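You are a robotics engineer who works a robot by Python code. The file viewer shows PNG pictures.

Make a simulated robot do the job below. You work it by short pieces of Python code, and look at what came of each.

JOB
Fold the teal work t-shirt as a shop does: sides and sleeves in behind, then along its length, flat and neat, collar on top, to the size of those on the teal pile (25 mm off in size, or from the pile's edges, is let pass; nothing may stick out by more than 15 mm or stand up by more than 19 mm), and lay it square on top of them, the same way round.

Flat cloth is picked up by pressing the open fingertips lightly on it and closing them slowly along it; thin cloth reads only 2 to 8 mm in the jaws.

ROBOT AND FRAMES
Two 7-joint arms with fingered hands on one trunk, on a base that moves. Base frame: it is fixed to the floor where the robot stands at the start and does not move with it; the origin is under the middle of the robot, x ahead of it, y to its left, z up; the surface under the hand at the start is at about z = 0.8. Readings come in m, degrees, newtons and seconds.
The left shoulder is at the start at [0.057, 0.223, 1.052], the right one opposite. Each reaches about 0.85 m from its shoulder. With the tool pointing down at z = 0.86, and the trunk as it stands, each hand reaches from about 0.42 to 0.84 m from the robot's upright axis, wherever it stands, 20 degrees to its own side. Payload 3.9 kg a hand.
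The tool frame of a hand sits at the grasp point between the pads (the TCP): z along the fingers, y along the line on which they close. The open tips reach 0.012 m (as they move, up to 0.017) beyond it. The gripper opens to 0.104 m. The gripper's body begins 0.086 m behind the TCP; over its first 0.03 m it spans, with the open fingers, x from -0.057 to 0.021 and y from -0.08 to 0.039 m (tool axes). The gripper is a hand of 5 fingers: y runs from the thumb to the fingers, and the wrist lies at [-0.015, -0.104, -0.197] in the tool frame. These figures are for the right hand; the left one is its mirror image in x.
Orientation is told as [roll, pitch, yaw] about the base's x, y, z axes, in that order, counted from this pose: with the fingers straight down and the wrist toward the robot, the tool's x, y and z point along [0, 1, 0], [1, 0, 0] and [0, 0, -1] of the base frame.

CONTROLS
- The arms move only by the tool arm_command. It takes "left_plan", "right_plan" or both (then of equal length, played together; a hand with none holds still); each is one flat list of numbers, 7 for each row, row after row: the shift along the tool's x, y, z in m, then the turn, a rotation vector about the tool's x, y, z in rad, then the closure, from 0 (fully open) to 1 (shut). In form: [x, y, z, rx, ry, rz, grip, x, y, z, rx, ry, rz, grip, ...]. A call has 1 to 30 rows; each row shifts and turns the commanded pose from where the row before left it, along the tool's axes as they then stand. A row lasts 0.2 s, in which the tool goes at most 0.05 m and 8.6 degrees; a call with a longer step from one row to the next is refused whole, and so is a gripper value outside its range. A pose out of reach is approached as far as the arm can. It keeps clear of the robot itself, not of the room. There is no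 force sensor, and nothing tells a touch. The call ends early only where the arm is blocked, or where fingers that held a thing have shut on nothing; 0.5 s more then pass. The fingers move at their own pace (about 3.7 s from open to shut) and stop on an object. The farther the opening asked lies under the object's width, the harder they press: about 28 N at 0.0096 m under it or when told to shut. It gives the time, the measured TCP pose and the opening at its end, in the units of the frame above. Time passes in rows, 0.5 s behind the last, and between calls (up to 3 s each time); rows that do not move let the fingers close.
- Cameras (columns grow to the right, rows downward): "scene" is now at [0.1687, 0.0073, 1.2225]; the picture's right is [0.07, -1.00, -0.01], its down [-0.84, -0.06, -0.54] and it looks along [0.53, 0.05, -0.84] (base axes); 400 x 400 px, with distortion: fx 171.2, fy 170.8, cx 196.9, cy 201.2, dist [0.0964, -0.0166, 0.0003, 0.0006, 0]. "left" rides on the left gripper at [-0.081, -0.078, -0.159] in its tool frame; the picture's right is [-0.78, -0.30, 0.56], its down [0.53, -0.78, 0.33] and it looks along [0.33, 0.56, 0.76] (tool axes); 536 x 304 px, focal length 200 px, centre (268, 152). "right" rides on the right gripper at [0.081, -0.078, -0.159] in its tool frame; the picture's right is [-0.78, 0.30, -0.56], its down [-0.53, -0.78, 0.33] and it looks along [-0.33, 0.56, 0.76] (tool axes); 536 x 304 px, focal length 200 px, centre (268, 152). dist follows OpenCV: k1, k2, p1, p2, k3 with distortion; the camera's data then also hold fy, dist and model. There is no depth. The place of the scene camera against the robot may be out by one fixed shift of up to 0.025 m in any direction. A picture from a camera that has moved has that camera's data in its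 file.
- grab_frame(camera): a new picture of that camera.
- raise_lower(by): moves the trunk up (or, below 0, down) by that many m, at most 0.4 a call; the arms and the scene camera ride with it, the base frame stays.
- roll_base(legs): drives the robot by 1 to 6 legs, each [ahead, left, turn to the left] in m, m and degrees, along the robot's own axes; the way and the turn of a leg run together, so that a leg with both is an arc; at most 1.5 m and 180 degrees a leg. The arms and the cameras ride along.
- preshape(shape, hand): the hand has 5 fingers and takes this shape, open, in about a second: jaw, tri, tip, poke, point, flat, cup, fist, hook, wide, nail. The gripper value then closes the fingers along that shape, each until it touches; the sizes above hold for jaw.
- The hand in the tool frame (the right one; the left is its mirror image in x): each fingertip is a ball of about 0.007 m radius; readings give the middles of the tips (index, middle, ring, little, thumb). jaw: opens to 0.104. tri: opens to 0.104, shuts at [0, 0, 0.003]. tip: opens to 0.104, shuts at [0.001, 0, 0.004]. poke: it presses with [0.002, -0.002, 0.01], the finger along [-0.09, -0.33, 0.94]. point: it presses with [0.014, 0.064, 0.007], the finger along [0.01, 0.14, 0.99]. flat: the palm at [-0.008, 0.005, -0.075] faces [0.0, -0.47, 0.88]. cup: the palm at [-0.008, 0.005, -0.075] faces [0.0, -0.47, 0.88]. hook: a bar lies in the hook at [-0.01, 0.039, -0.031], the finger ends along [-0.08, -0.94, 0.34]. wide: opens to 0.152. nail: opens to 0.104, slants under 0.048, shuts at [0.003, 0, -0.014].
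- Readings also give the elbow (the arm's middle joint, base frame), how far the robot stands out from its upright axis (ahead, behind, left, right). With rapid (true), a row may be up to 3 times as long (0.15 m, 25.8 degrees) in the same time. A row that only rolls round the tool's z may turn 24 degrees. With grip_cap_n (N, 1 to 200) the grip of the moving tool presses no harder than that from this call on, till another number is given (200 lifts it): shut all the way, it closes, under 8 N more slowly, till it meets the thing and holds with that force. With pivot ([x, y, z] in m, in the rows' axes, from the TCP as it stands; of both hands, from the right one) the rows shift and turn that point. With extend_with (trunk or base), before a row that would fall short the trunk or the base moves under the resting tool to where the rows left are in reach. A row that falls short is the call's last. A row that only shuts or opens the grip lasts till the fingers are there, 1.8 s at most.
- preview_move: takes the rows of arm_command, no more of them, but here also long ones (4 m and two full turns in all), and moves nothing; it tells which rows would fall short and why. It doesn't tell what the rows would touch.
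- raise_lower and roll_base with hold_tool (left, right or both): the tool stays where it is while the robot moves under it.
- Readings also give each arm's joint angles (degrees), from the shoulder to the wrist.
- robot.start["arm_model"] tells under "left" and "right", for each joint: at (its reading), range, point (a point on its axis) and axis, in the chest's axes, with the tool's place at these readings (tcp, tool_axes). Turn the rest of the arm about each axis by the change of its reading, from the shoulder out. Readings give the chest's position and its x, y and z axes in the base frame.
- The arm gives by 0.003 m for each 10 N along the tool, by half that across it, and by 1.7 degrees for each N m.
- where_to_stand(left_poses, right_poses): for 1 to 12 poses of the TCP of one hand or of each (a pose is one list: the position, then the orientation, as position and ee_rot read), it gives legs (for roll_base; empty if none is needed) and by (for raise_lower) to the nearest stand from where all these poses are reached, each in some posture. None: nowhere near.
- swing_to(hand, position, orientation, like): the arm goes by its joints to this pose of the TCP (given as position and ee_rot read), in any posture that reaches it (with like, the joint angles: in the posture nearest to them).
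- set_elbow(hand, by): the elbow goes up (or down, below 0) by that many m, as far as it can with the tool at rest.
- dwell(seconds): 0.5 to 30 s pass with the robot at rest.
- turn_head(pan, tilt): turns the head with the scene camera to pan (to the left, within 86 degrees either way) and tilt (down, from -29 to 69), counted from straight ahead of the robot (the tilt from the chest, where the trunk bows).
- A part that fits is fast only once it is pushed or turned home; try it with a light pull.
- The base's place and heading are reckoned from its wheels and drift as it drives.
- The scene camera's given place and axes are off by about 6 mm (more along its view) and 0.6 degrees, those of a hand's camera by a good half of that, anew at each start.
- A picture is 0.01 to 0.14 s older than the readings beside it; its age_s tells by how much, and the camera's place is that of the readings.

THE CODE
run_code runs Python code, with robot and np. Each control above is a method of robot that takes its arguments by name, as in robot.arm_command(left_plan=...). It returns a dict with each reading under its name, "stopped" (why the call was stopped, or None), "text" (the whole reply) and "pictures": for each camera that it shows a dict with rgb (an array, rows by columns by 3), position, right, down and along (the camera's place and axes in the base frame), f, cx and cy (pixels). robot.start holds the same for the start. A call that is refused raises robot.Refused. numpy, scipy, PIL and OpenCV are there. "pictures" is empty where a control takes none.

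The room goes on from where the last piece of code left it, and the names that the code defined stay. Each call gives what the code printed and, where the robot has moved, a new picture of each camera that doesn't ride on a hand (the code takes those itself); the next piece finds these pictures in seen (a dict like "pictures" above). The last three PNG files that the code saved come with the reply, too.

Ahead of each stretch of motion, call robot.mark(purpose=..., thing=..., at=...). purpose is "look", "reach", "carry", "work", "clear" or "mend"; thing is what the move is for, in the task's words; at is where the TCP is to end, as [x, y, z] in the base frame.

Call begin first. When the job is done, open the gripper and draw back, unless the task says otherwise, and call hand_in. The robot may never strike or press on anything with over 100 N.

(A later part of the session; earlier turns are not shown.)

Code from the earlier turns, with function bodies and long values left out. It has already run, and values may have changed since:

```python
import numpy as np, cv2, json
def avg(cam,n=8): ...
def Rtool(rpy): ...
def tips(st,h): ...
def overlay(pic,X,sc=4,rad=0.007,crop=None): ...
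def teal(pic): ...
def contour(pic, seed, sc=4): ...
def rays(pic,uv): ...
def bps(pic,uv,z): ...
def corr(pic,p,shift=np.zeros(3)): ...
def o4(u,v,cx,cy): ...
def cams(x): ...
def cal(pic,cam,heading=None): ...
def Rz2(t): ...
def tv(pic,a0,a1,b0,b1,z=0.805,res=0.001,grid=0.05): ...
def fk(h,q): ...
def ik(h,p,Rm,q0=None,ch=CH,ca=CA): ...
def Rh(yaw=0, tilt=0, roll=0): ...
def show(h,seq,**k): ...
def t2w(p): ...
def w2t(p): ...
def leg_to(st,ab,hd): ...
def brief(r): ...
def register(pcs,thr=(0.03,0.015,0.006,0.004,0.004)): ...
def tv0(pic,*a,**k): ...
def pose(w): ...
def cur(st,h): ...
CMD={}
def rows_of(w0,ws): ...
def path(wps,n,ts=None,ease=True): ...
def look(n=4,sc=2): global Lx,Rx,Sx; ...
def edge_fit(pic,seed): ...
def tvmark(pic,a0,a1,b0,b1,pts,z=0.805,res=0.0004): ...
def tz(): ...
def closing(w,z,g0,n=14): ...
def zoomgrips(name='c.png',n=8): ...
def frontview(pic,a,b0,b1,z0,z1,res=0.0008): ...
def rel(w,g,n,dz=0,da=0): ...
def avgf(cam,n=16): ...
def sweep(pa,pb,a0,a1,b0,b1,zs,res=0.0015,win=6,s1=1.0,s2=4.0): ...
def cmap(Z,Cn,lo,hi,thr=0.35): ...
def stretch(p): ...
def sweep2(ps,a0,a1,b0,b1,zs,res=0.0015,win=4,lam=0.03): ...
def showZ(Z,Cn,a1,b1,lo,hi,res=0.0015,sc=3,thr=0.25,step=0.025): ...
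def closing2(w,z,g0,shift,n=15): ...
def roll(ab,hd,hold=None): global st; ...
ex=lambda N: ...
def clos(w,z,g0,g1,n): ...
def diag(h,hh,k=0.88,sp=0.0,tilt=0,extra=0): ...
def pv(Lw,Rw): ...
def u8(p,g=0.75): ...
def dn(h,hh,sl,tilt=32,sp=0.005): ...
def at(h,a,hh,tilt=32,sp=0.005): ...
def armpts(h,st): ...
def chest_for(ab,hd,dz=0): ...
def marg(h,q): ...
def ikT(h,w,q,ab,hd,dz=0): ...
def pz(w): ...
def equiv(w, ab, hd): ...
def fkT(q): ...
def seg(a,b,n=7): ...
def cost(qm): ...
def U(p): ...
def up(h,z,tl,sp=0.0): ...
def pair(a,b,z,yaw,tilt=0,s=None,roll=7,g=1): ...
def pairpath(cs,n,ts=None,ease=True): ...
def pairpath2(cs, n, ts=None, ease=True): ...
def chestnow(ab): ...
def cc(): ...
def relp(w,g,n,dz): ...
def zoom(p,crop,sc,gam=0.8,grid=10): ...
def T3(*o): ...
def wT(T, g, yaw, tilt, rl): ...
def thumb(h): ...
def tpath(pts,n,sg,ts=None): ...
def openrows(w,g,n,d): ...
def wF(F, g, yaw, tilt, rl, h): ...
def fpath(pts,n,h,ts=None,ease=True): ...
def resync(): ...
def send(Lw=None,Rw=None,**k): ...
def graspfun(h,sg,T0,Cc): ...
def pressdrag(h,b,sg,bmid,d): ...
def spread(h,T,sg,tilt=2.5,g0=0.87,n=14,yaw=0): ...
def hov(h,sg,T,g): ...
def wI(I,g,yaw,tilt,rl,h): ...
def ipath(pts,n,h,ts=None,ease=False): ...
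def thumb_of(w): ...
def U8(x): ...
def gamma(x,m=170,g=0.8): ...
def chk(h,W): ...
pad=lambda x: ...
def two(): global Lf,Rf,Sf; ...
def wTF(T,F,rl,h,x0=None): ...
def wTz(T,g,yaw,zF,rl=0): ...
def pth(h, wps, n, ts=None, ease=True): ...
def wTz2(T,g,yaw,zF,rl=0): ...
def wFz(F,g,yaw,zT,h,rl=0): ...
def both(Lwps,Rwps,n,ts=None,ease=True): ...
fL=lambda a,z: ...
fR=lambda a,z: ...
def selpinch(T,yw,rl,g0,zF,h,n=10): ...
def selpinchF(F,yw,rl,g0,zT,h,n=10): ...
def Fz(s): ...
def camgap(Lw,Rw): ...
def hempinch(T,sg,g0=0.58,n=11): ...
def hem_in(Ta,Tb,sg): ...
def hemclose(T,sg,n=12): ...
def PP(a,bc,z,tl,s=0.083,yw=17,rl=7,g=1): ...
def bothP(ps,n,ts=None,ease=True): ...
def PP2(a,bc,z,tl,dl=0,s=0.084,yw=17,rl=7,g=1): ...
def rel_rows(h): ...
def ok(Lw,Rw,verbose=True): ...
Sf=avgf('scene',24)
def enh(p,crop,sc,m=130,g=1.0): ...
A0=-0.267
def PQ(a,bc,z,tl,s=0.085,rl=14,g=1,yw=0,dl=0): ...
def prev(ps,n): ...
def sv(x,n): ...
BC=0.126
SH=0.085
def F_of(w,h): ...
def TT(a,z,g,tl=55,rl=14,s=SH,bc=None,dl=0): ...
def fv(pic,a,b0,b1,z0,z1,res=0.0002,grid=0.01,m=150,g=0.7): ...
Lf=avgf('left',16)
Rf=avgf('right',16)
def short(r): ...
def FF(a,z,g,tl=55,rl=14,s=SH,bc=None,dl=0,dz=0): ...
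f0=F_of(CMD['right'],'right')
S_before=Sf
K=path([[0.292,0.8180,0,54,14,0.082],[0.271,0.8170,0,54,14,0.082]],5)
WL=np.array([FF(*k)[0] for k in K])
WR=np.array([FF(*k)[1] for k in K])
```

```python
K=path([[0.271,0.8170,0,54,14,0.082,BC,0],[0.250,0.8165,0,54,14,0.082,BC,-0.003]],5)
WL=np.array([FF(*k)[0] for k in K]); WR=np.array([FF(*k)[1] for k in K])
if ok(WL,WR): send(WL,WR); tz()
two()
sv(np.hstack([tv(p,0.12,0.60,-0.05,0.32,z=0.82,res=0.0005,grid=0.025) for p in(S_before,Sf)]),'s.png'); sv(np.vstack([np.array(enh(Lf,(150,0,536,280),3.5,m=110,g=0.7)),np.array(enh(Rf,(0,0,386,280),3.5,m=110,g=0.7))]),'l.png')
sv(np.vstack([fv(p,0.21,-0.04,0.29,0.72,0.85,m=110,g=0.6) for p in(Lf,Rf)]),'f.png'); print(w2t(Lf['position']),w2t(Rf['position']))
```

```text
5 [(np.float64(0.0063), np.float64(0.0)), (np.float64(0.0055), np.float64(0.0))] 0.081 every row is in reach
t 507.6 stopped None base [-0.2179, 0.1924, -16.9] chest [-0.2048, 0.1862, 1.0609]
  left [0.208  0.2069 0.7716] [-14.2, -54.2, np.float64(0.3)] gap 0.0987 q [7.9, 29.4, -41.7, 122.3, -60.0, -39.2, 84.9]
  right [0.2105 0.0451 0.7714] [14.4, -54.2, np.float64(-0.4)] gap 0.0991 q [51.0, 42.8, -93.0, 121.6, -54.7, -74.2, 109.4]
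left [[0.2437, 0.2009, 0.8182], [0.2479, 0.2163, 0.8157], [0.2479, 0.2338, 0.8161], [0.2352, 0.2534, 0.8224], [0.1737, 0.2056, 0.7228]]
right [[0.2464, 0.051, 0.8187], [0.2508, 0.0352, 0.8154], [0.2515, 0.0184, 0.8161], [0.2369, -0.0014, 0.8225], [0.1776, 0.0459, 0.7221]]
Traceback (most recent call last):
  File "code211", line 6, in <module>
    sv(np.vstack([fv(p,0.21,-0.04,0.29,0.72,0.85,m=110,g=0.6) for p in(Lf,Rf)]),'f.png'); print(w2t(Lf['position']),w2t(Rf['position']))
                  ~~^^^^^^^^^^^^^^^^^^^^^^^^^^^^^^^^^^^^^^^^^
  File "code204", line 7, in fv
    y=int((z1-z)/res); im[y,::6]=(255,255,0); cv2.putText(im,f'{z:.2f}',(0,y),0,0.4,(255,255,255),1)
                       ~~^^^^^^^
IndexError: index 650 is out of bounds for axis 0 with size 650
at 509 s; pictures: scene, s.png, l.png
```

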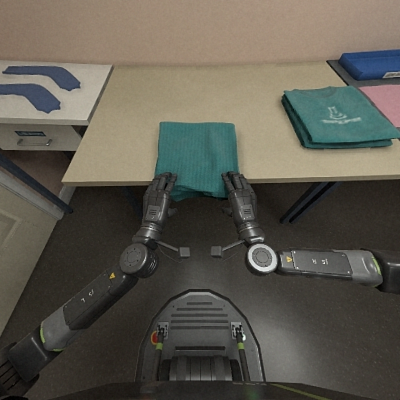

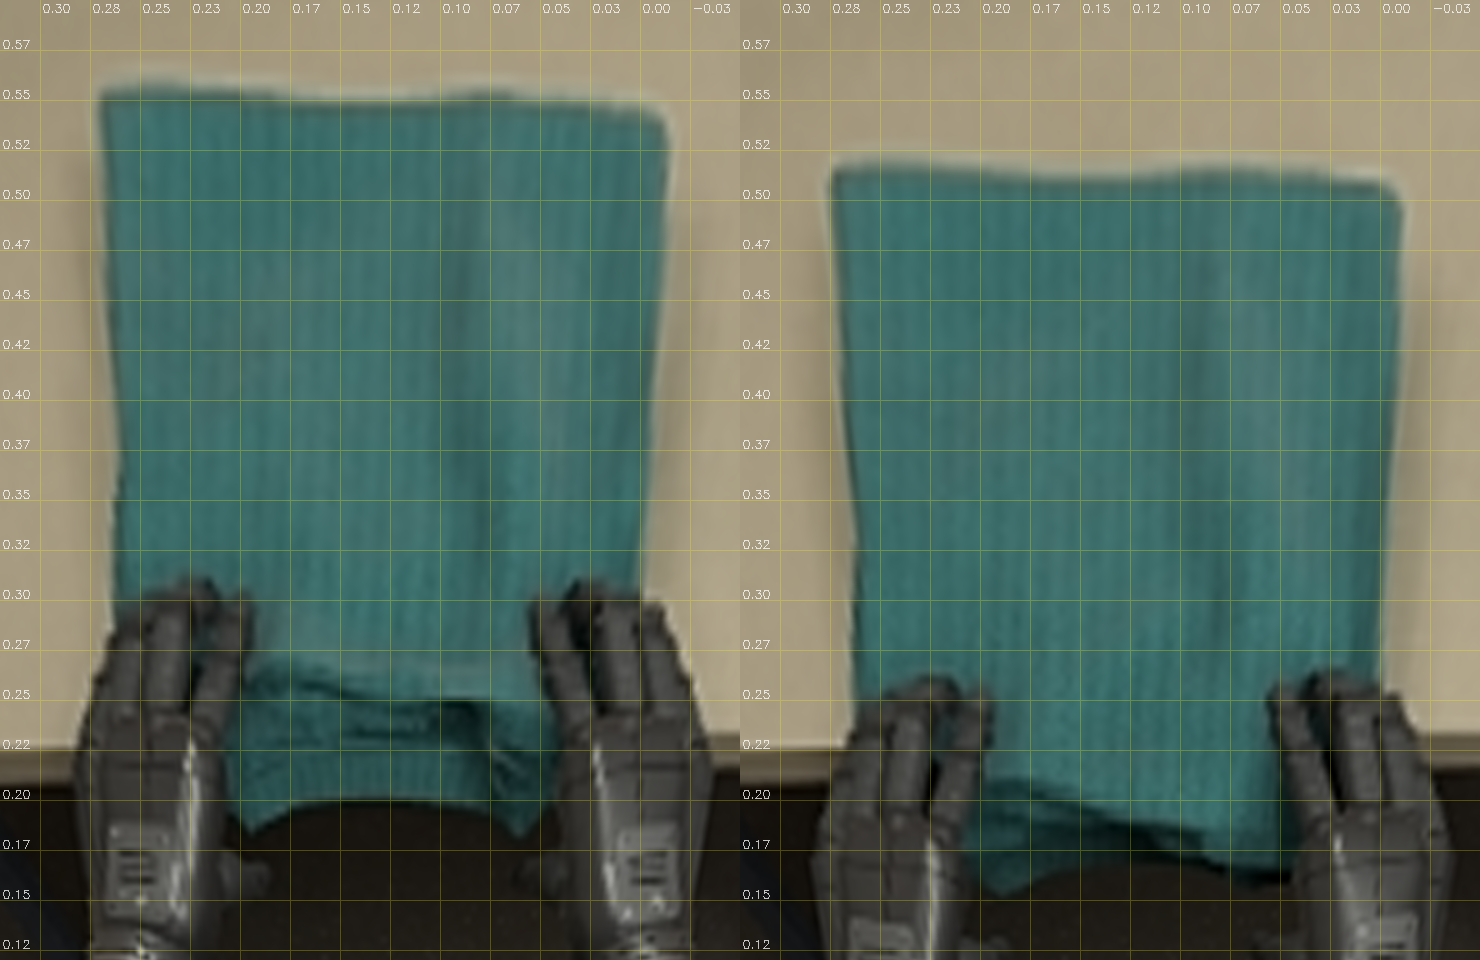

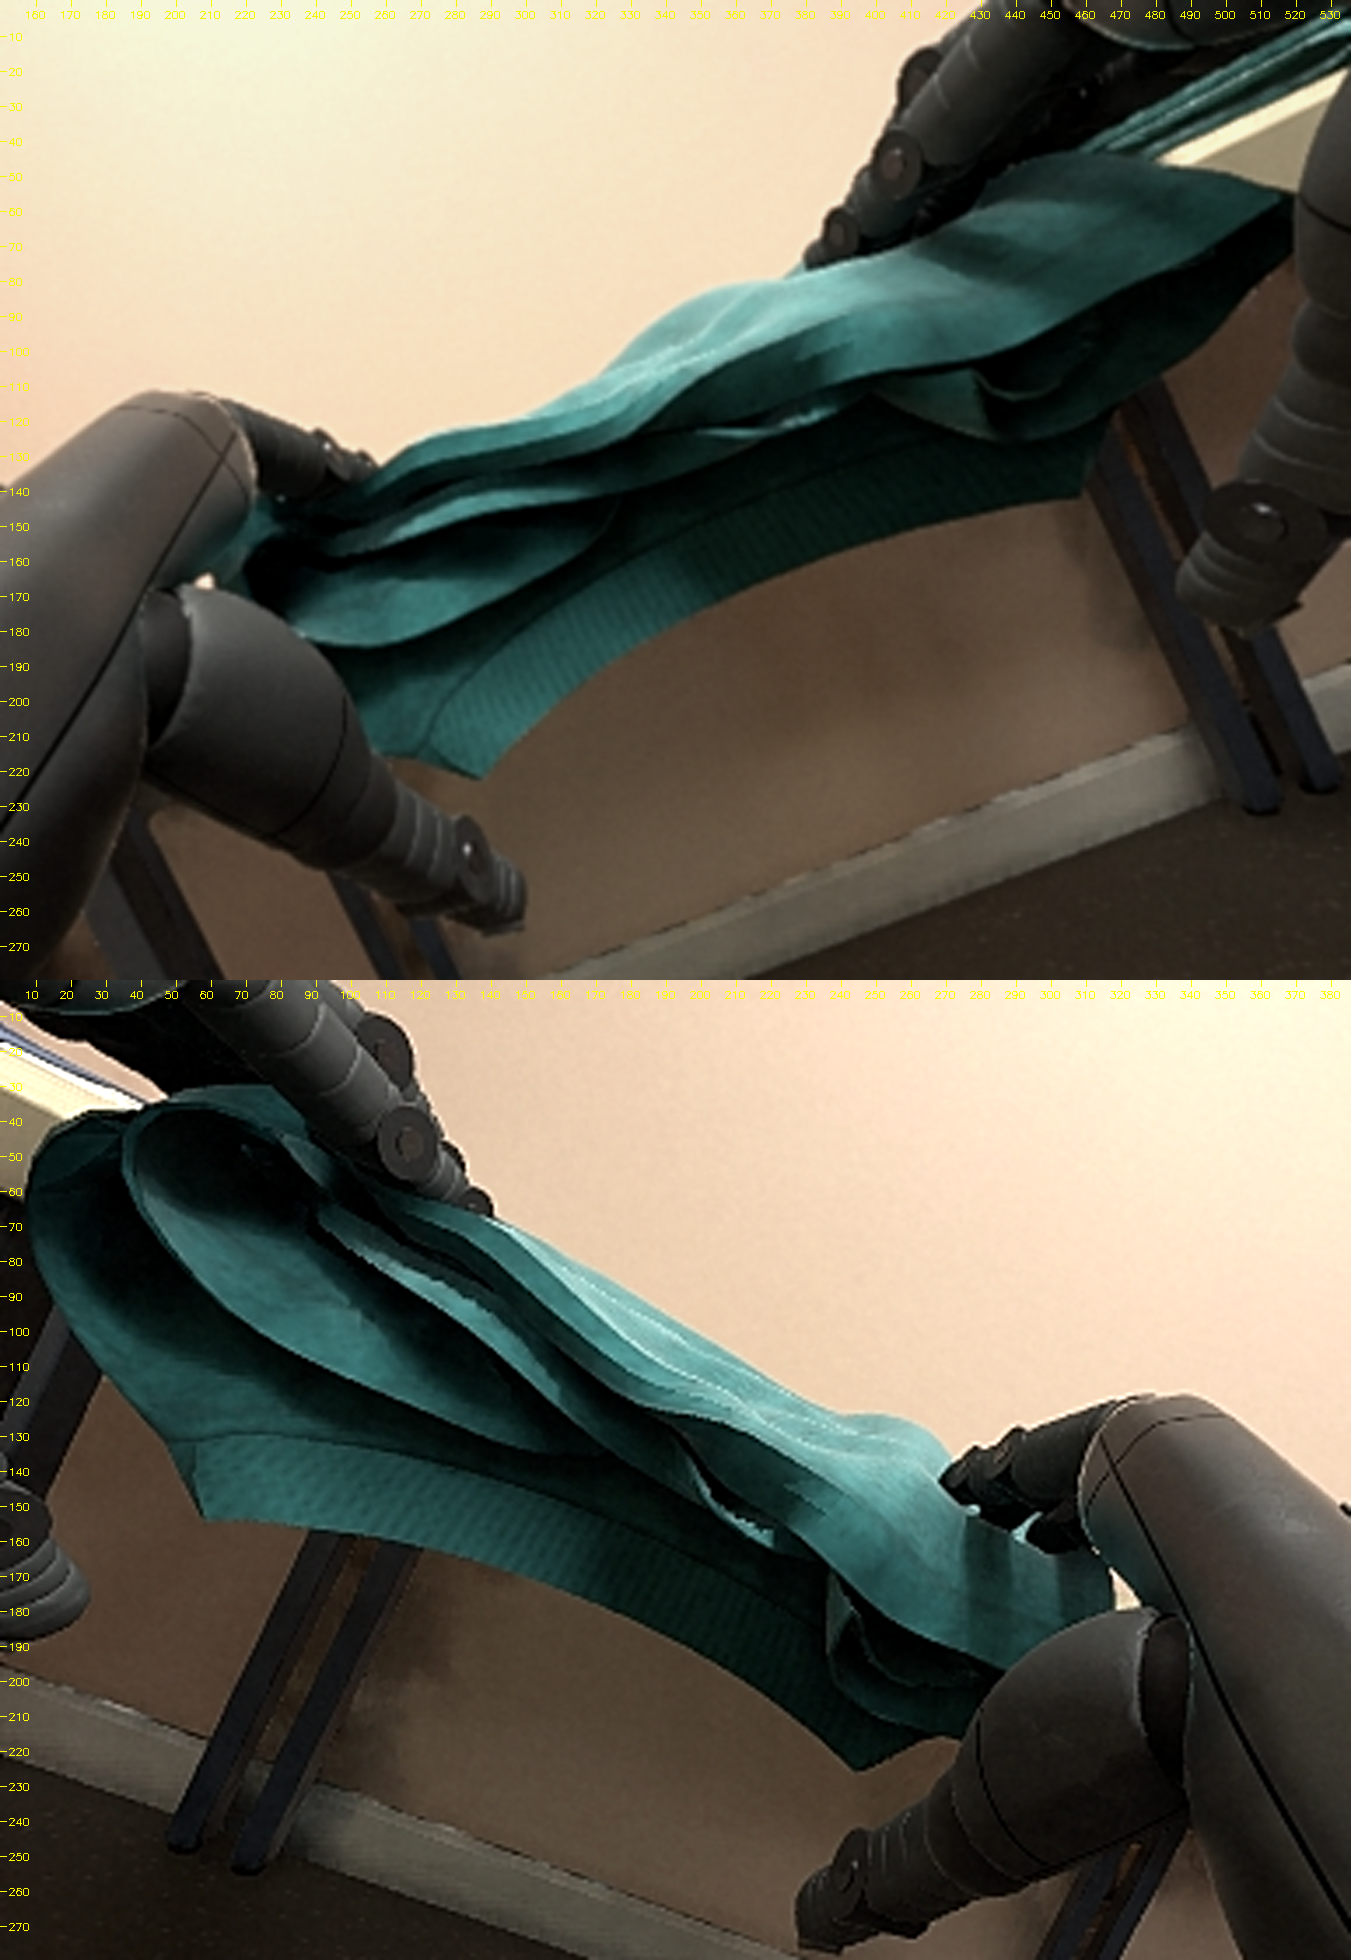

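```python
sv(np.vstack([fv(p,0.205,-0.04,0.29,0.7251,0.85,m=110,g=0.6) for p in(Lf,Rf)]),'f.png'); print(w2t(Lf['position']),w2t(Rf['position']))
print('neckL',T3((Lf,287.5,222),(Rf,58.5,153.5)),'neckR',T3((Lf,458.5,141.5),(Rf,245.5,226)))
print('collar seam L',T3((Lf,271,216),(Rf,52,133)))
```

```text
[0.02314035 0.16584418 0.80859637] [0.03095787 0.08361253 0.81283869]
neckL (array([0.2015, 0.2029, 0.7367]), [array([0.4, 0.8]), array([ 0.6, -0.9])]) neckR (array([0.2002, 0.0474, 0.7426]), [array([0.8, 0.8]), array([ 0.3, -1. ])])
collar seam L (array([0.2047, 0.2152, 0.7474]), [array([0.1, 0.2]), array([ 0.2, -0.3])])
at 509 s; pictures: f.png
```

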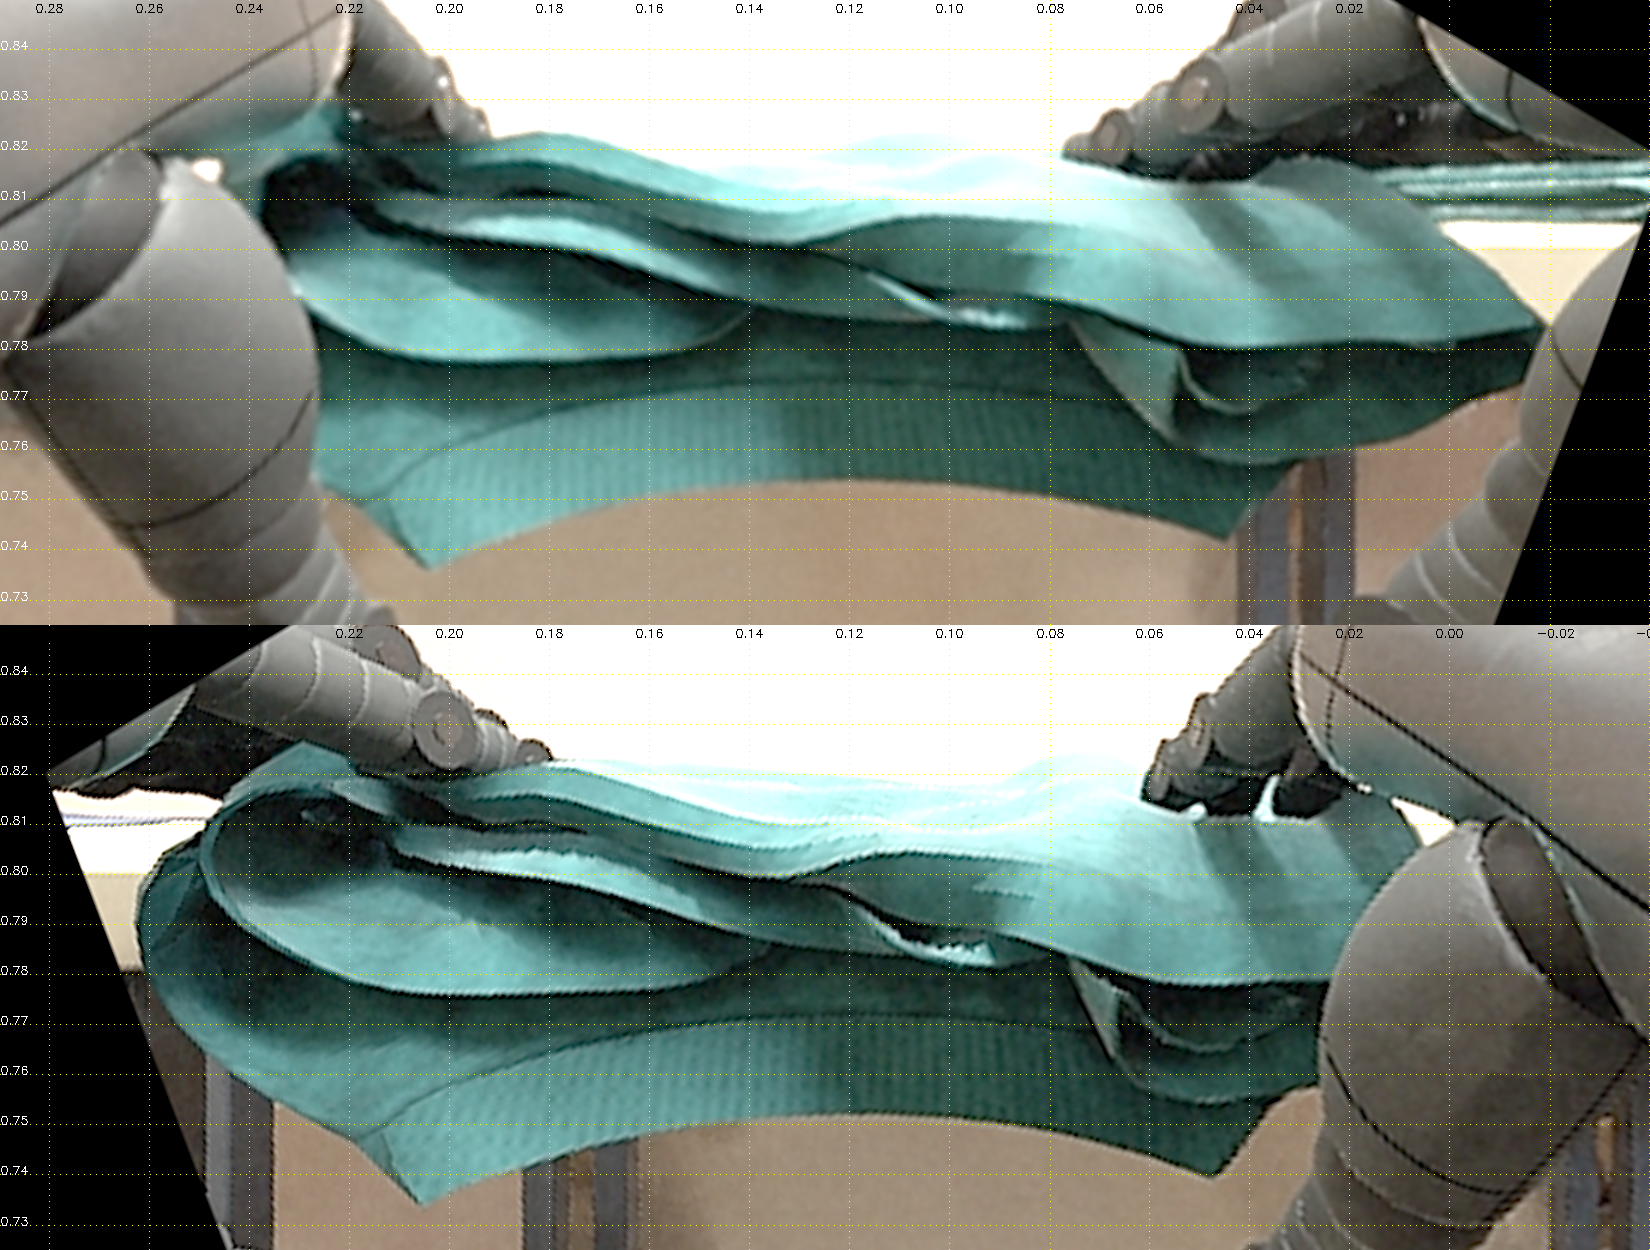

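```python
def T_of(h): return thumb_of(CMD[h])
def lift_first(h):
    f=F_of(CMD[h],h); sg=1 if h=='right' else -1
    return wF(f+[0,0,0.015],0,0,56,sg*15,h)
p1=(lift_first('left'),lift_first('right'))
p2=TT(0.188,0.726,0,72,34,s=0.122); p3=TT(0.212,0.7215,0,80,41,s=0.119); p4=TT(0.240,0.7215,0,81,42,s=0.099)
WL,WR=bothP([p1,p2,p3,p4],20,ts=[0,0.18,0.55,0.76,1])
for w in WR[1::2]: print(thumb_of(w).round(3),F_of(w,'right').round(3),w[4:6].round())
if ok(WL,WR):
    robot.mark(purpose='reach',thing='teal work t-shirt (shoulder corners of the folded packet)',at=t2w(TT(0.226,0.797,1,80,37,s=0.096)[1][:3]).tolist())
    send(WL,WR); tz()
two()
sv(enh(Sf,(120,90,280,230),9),'s.png'); sv(np.vstack([np.array(enh(Lf,(100,0,536,304),3,m=110,g=0.7)),np.array(enh(Rf,(0,0,436,304),3,m=110,g=0.7))]),'l.png')
```

```text
[0.179 0.046 0.727] [0.251 0.044 0.822] [54. 14.]
[0.181 0.046 0.733] [0.25  0.044 0.83 ] [55. 15.]
[0.182 0.043 0.733] [0.248 0.041 0.832] [58. 17.]
[0.184 0.024 0.73 ] [0.24  0.023 0.835] [63. 23.]
[0.186 0.006 0.727] [0.23  0.005 0.838] [70. 32.]
[0.195 0.005 0.724] [0.227 0.004 0.839] [76. 37.]
[0.211 0.007 0.722] [0.235 0.006 0.838] [80. 41.]
[0.223 0.013 0.721] [0.245 0.012 0.838] [81. 42.]
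[0.233 0.021 0.721] [0.255 0.02  0.839] [81. 42.]
[0.24  0.027 0.722] [0.261 0.026 0.839] [81. 42.]
20 [(np.float64(0.0108), np.float64(5.46)), (np.float64(0.0109), np.float64(5.46))] 0.081 every row is in reach
t 513.1 stopped None base [-0.2179, 0.1924, -16.9] chest [-0.2035, 0.1861, 1.0608]
  left [0.2473 0.2276 0.7803] [-42.5, -80.9, np.float64(0.4)] gap 0.0987 q [44.1, 46.0, -81.1, 90.7, -117.0, -60.9, 172.5]
  right [0.2468 0.0256 0.7804] [42.0, -80.8, np.float64(0.2)] gap 0.104 q [56.5, 45.1, -99.2, 91.2, -106.1, -69.1, 167.3]
left [[0.2543, 0.2206, 0.8371], [0.2669, 0.2323, 0.8359], [0.2745, 0.2489, 0.8366], [0.2713, 0.2721, 0.8343], [0.2379, 0.2262, 0.7213]]
right [[0.2547, 0.0318, 0.8392], [0.2668, 0.0204, 0.8372], [0.2744, 0.005, 0.8365], [0.2701, -0.0192, 0.8345], [0.239, 0.027, 0.7216]]
at 513 s; pictures: scene, s.png, l.png
```

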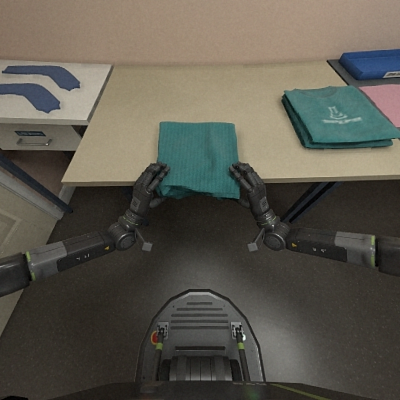

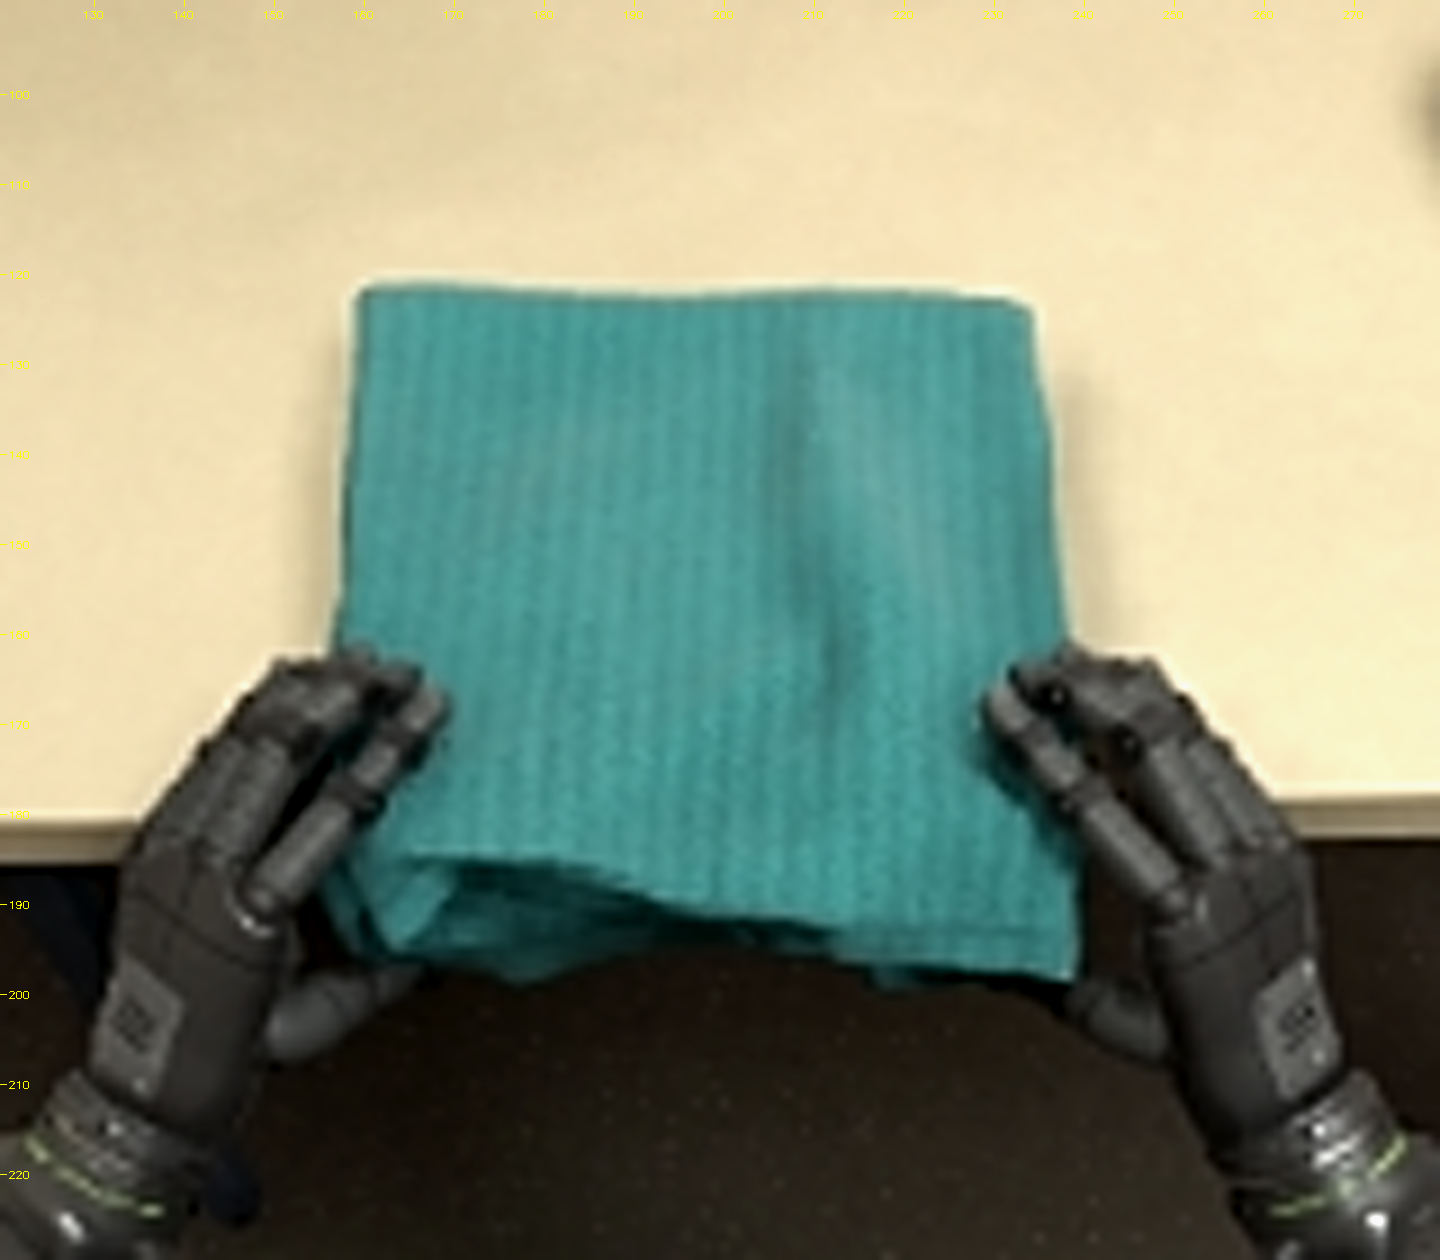

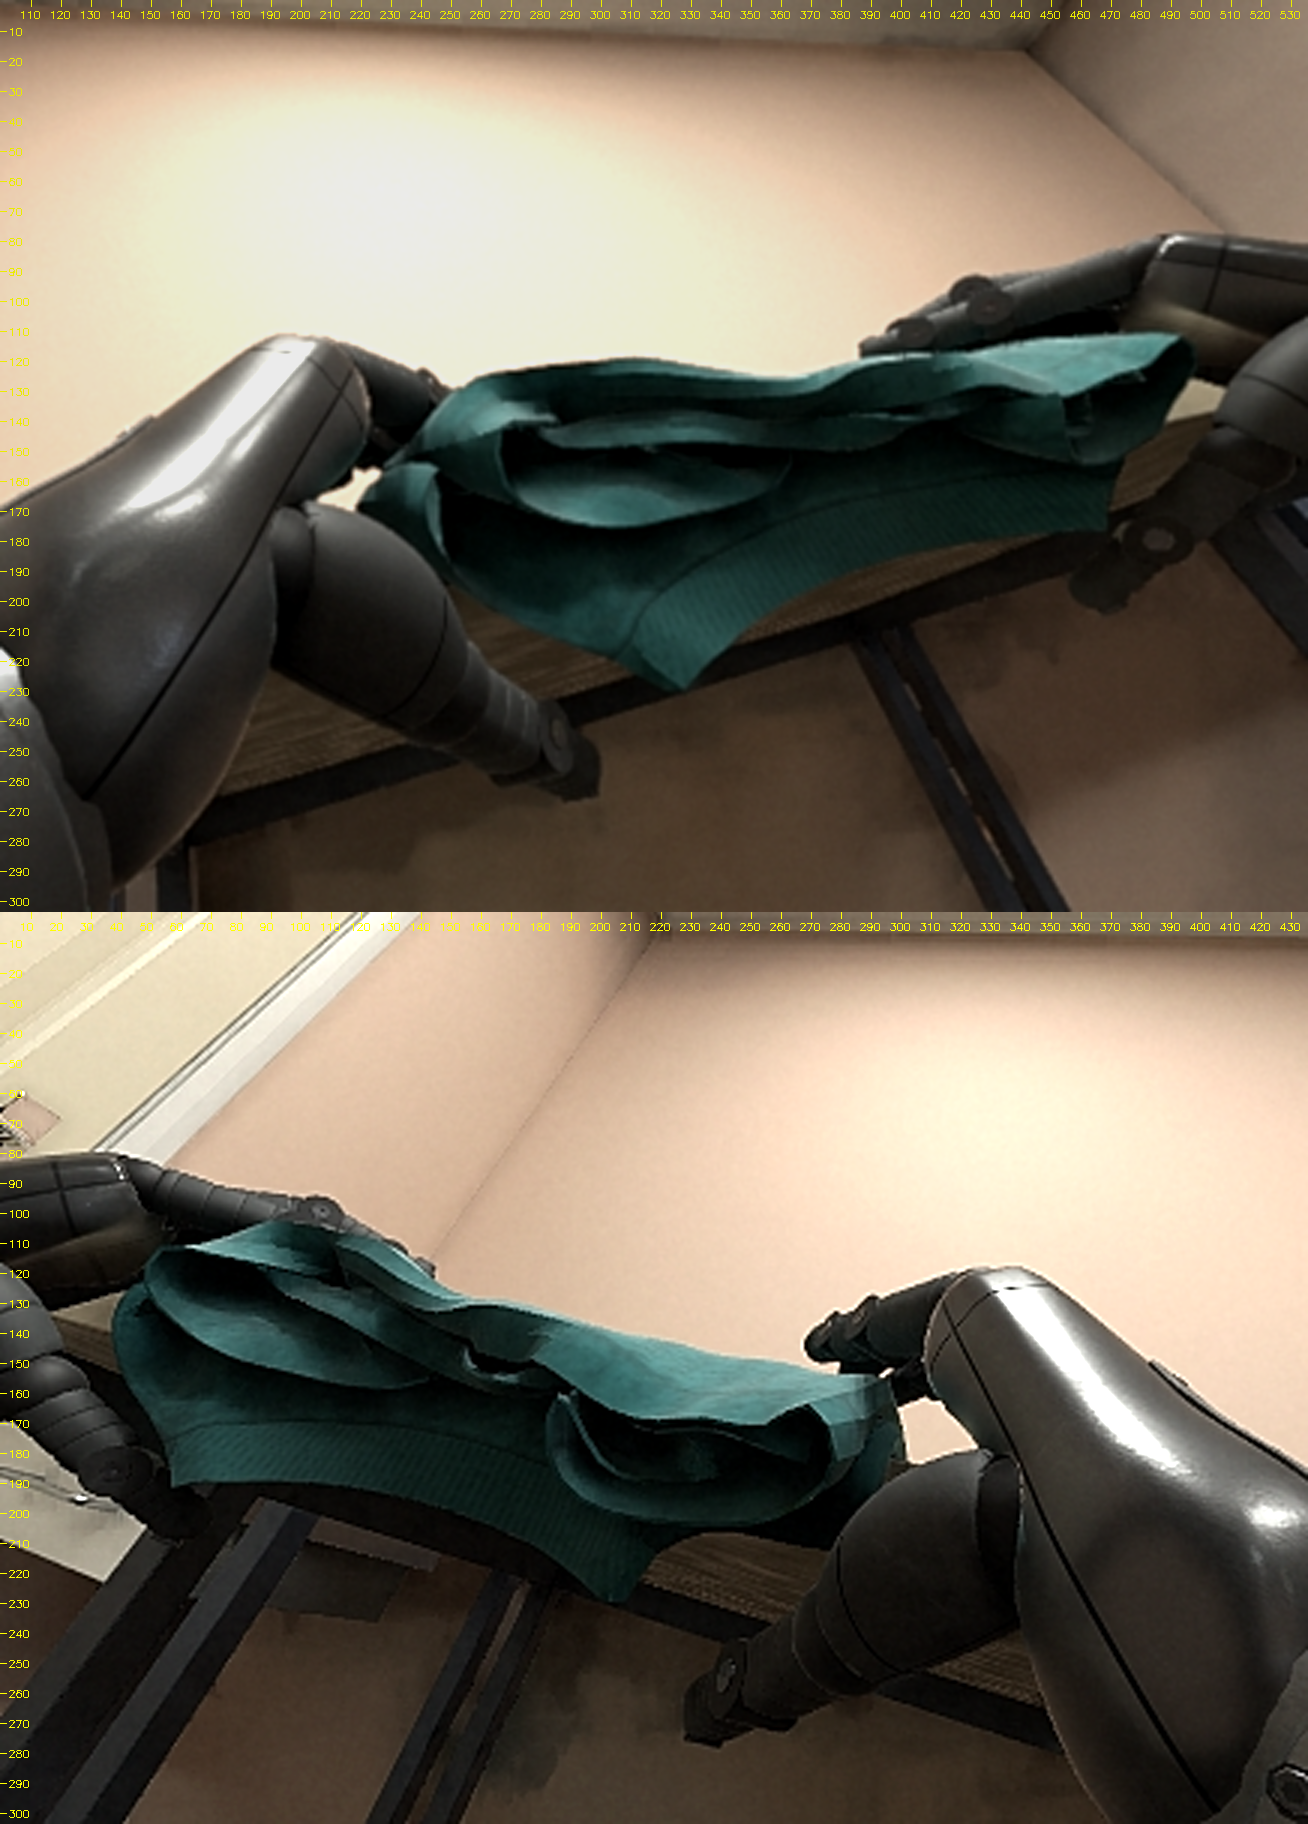

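```python
K=path([[0.240,0.7215,0,81,42,0.099],[0.238,0.745,0.2,80,41,0.098],[0.2275,0.766,0.42,79,40,0.097],[0.2248,0.783,0.56,78,39,0.0955],[0.2250,0.7965,0.64,77,38,0.095]],18,[0,0.28,0.56,0.8,1])
WL=np.array([TT(*k)[0] for k in K]); WR=np.array([TT(*k)[1] for k in K])
if ok(WL,WR): send(WL,WR); tz()
two()
sv(enh(Sf,(120,90,280,230),9),'s.png'); sv(np.vstack([np.array(enh(Lf,(150,50,536,280),3.6,m=110,g=0.7)),np.array(enh(Rf,(0,50,386,280),3.6,m=110,g=0.7))]),'l.png')
sv(np.vstack([fv(p,0.20,-0.04,0.29,0.7551,0.86,m=110,g=0.6) for p in(Lf,Rf)]),'f.png'); print(w2t(Lf['position']),w2t(Rf['position']))
```

```text
18 [(np.float64(0.0044), np.float64(0.41)), (np.float64(0.0044), np.float64(0.41))] 0.261 every row is in reach
t 517.2 stopped None base [-0.2179, 0.1924, -16.9] chest [-0.2038, 0.1862, 1.0608]
  left [0.2283 0.223  0.8223] [-38.9, -77.3, np.float64(0.8)] gap 0.0367 q [41.3, 51.3, -76.5, 106.7, -105.5, -53.2, 158.3]
  right [0.2281 0.0298 0.8231] [38.5, -77.1, np.float64(-0.6)] gap 0.0378 q [56.1, 50.9, -95.8, 107.3, -96.2, -62.8, 153.8]
left [[0.2342, 0.2149, 0.8474], [0.2439, 0.2288, 0.846], [0.2513, 0.2457, 0.8429], [0.2507, 0.2642, 0.8444], [0.2247, 0.2214, 0.798]]
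right [[0.2335, 0.0372, 0.8477], [0.2433, 0.0232, 0.8454], [0.2505, 0.0075, 0.8444], [0.2509, -0.0115, 0.8456], [0.2246, 0.0316, 0.7976]]
[0.04200277 0.25571086 0.78439466] [ 0.04561136 -0.003886    0.79118971]
at 517 s; pictures: scene, s.png, l.png, f.png
```

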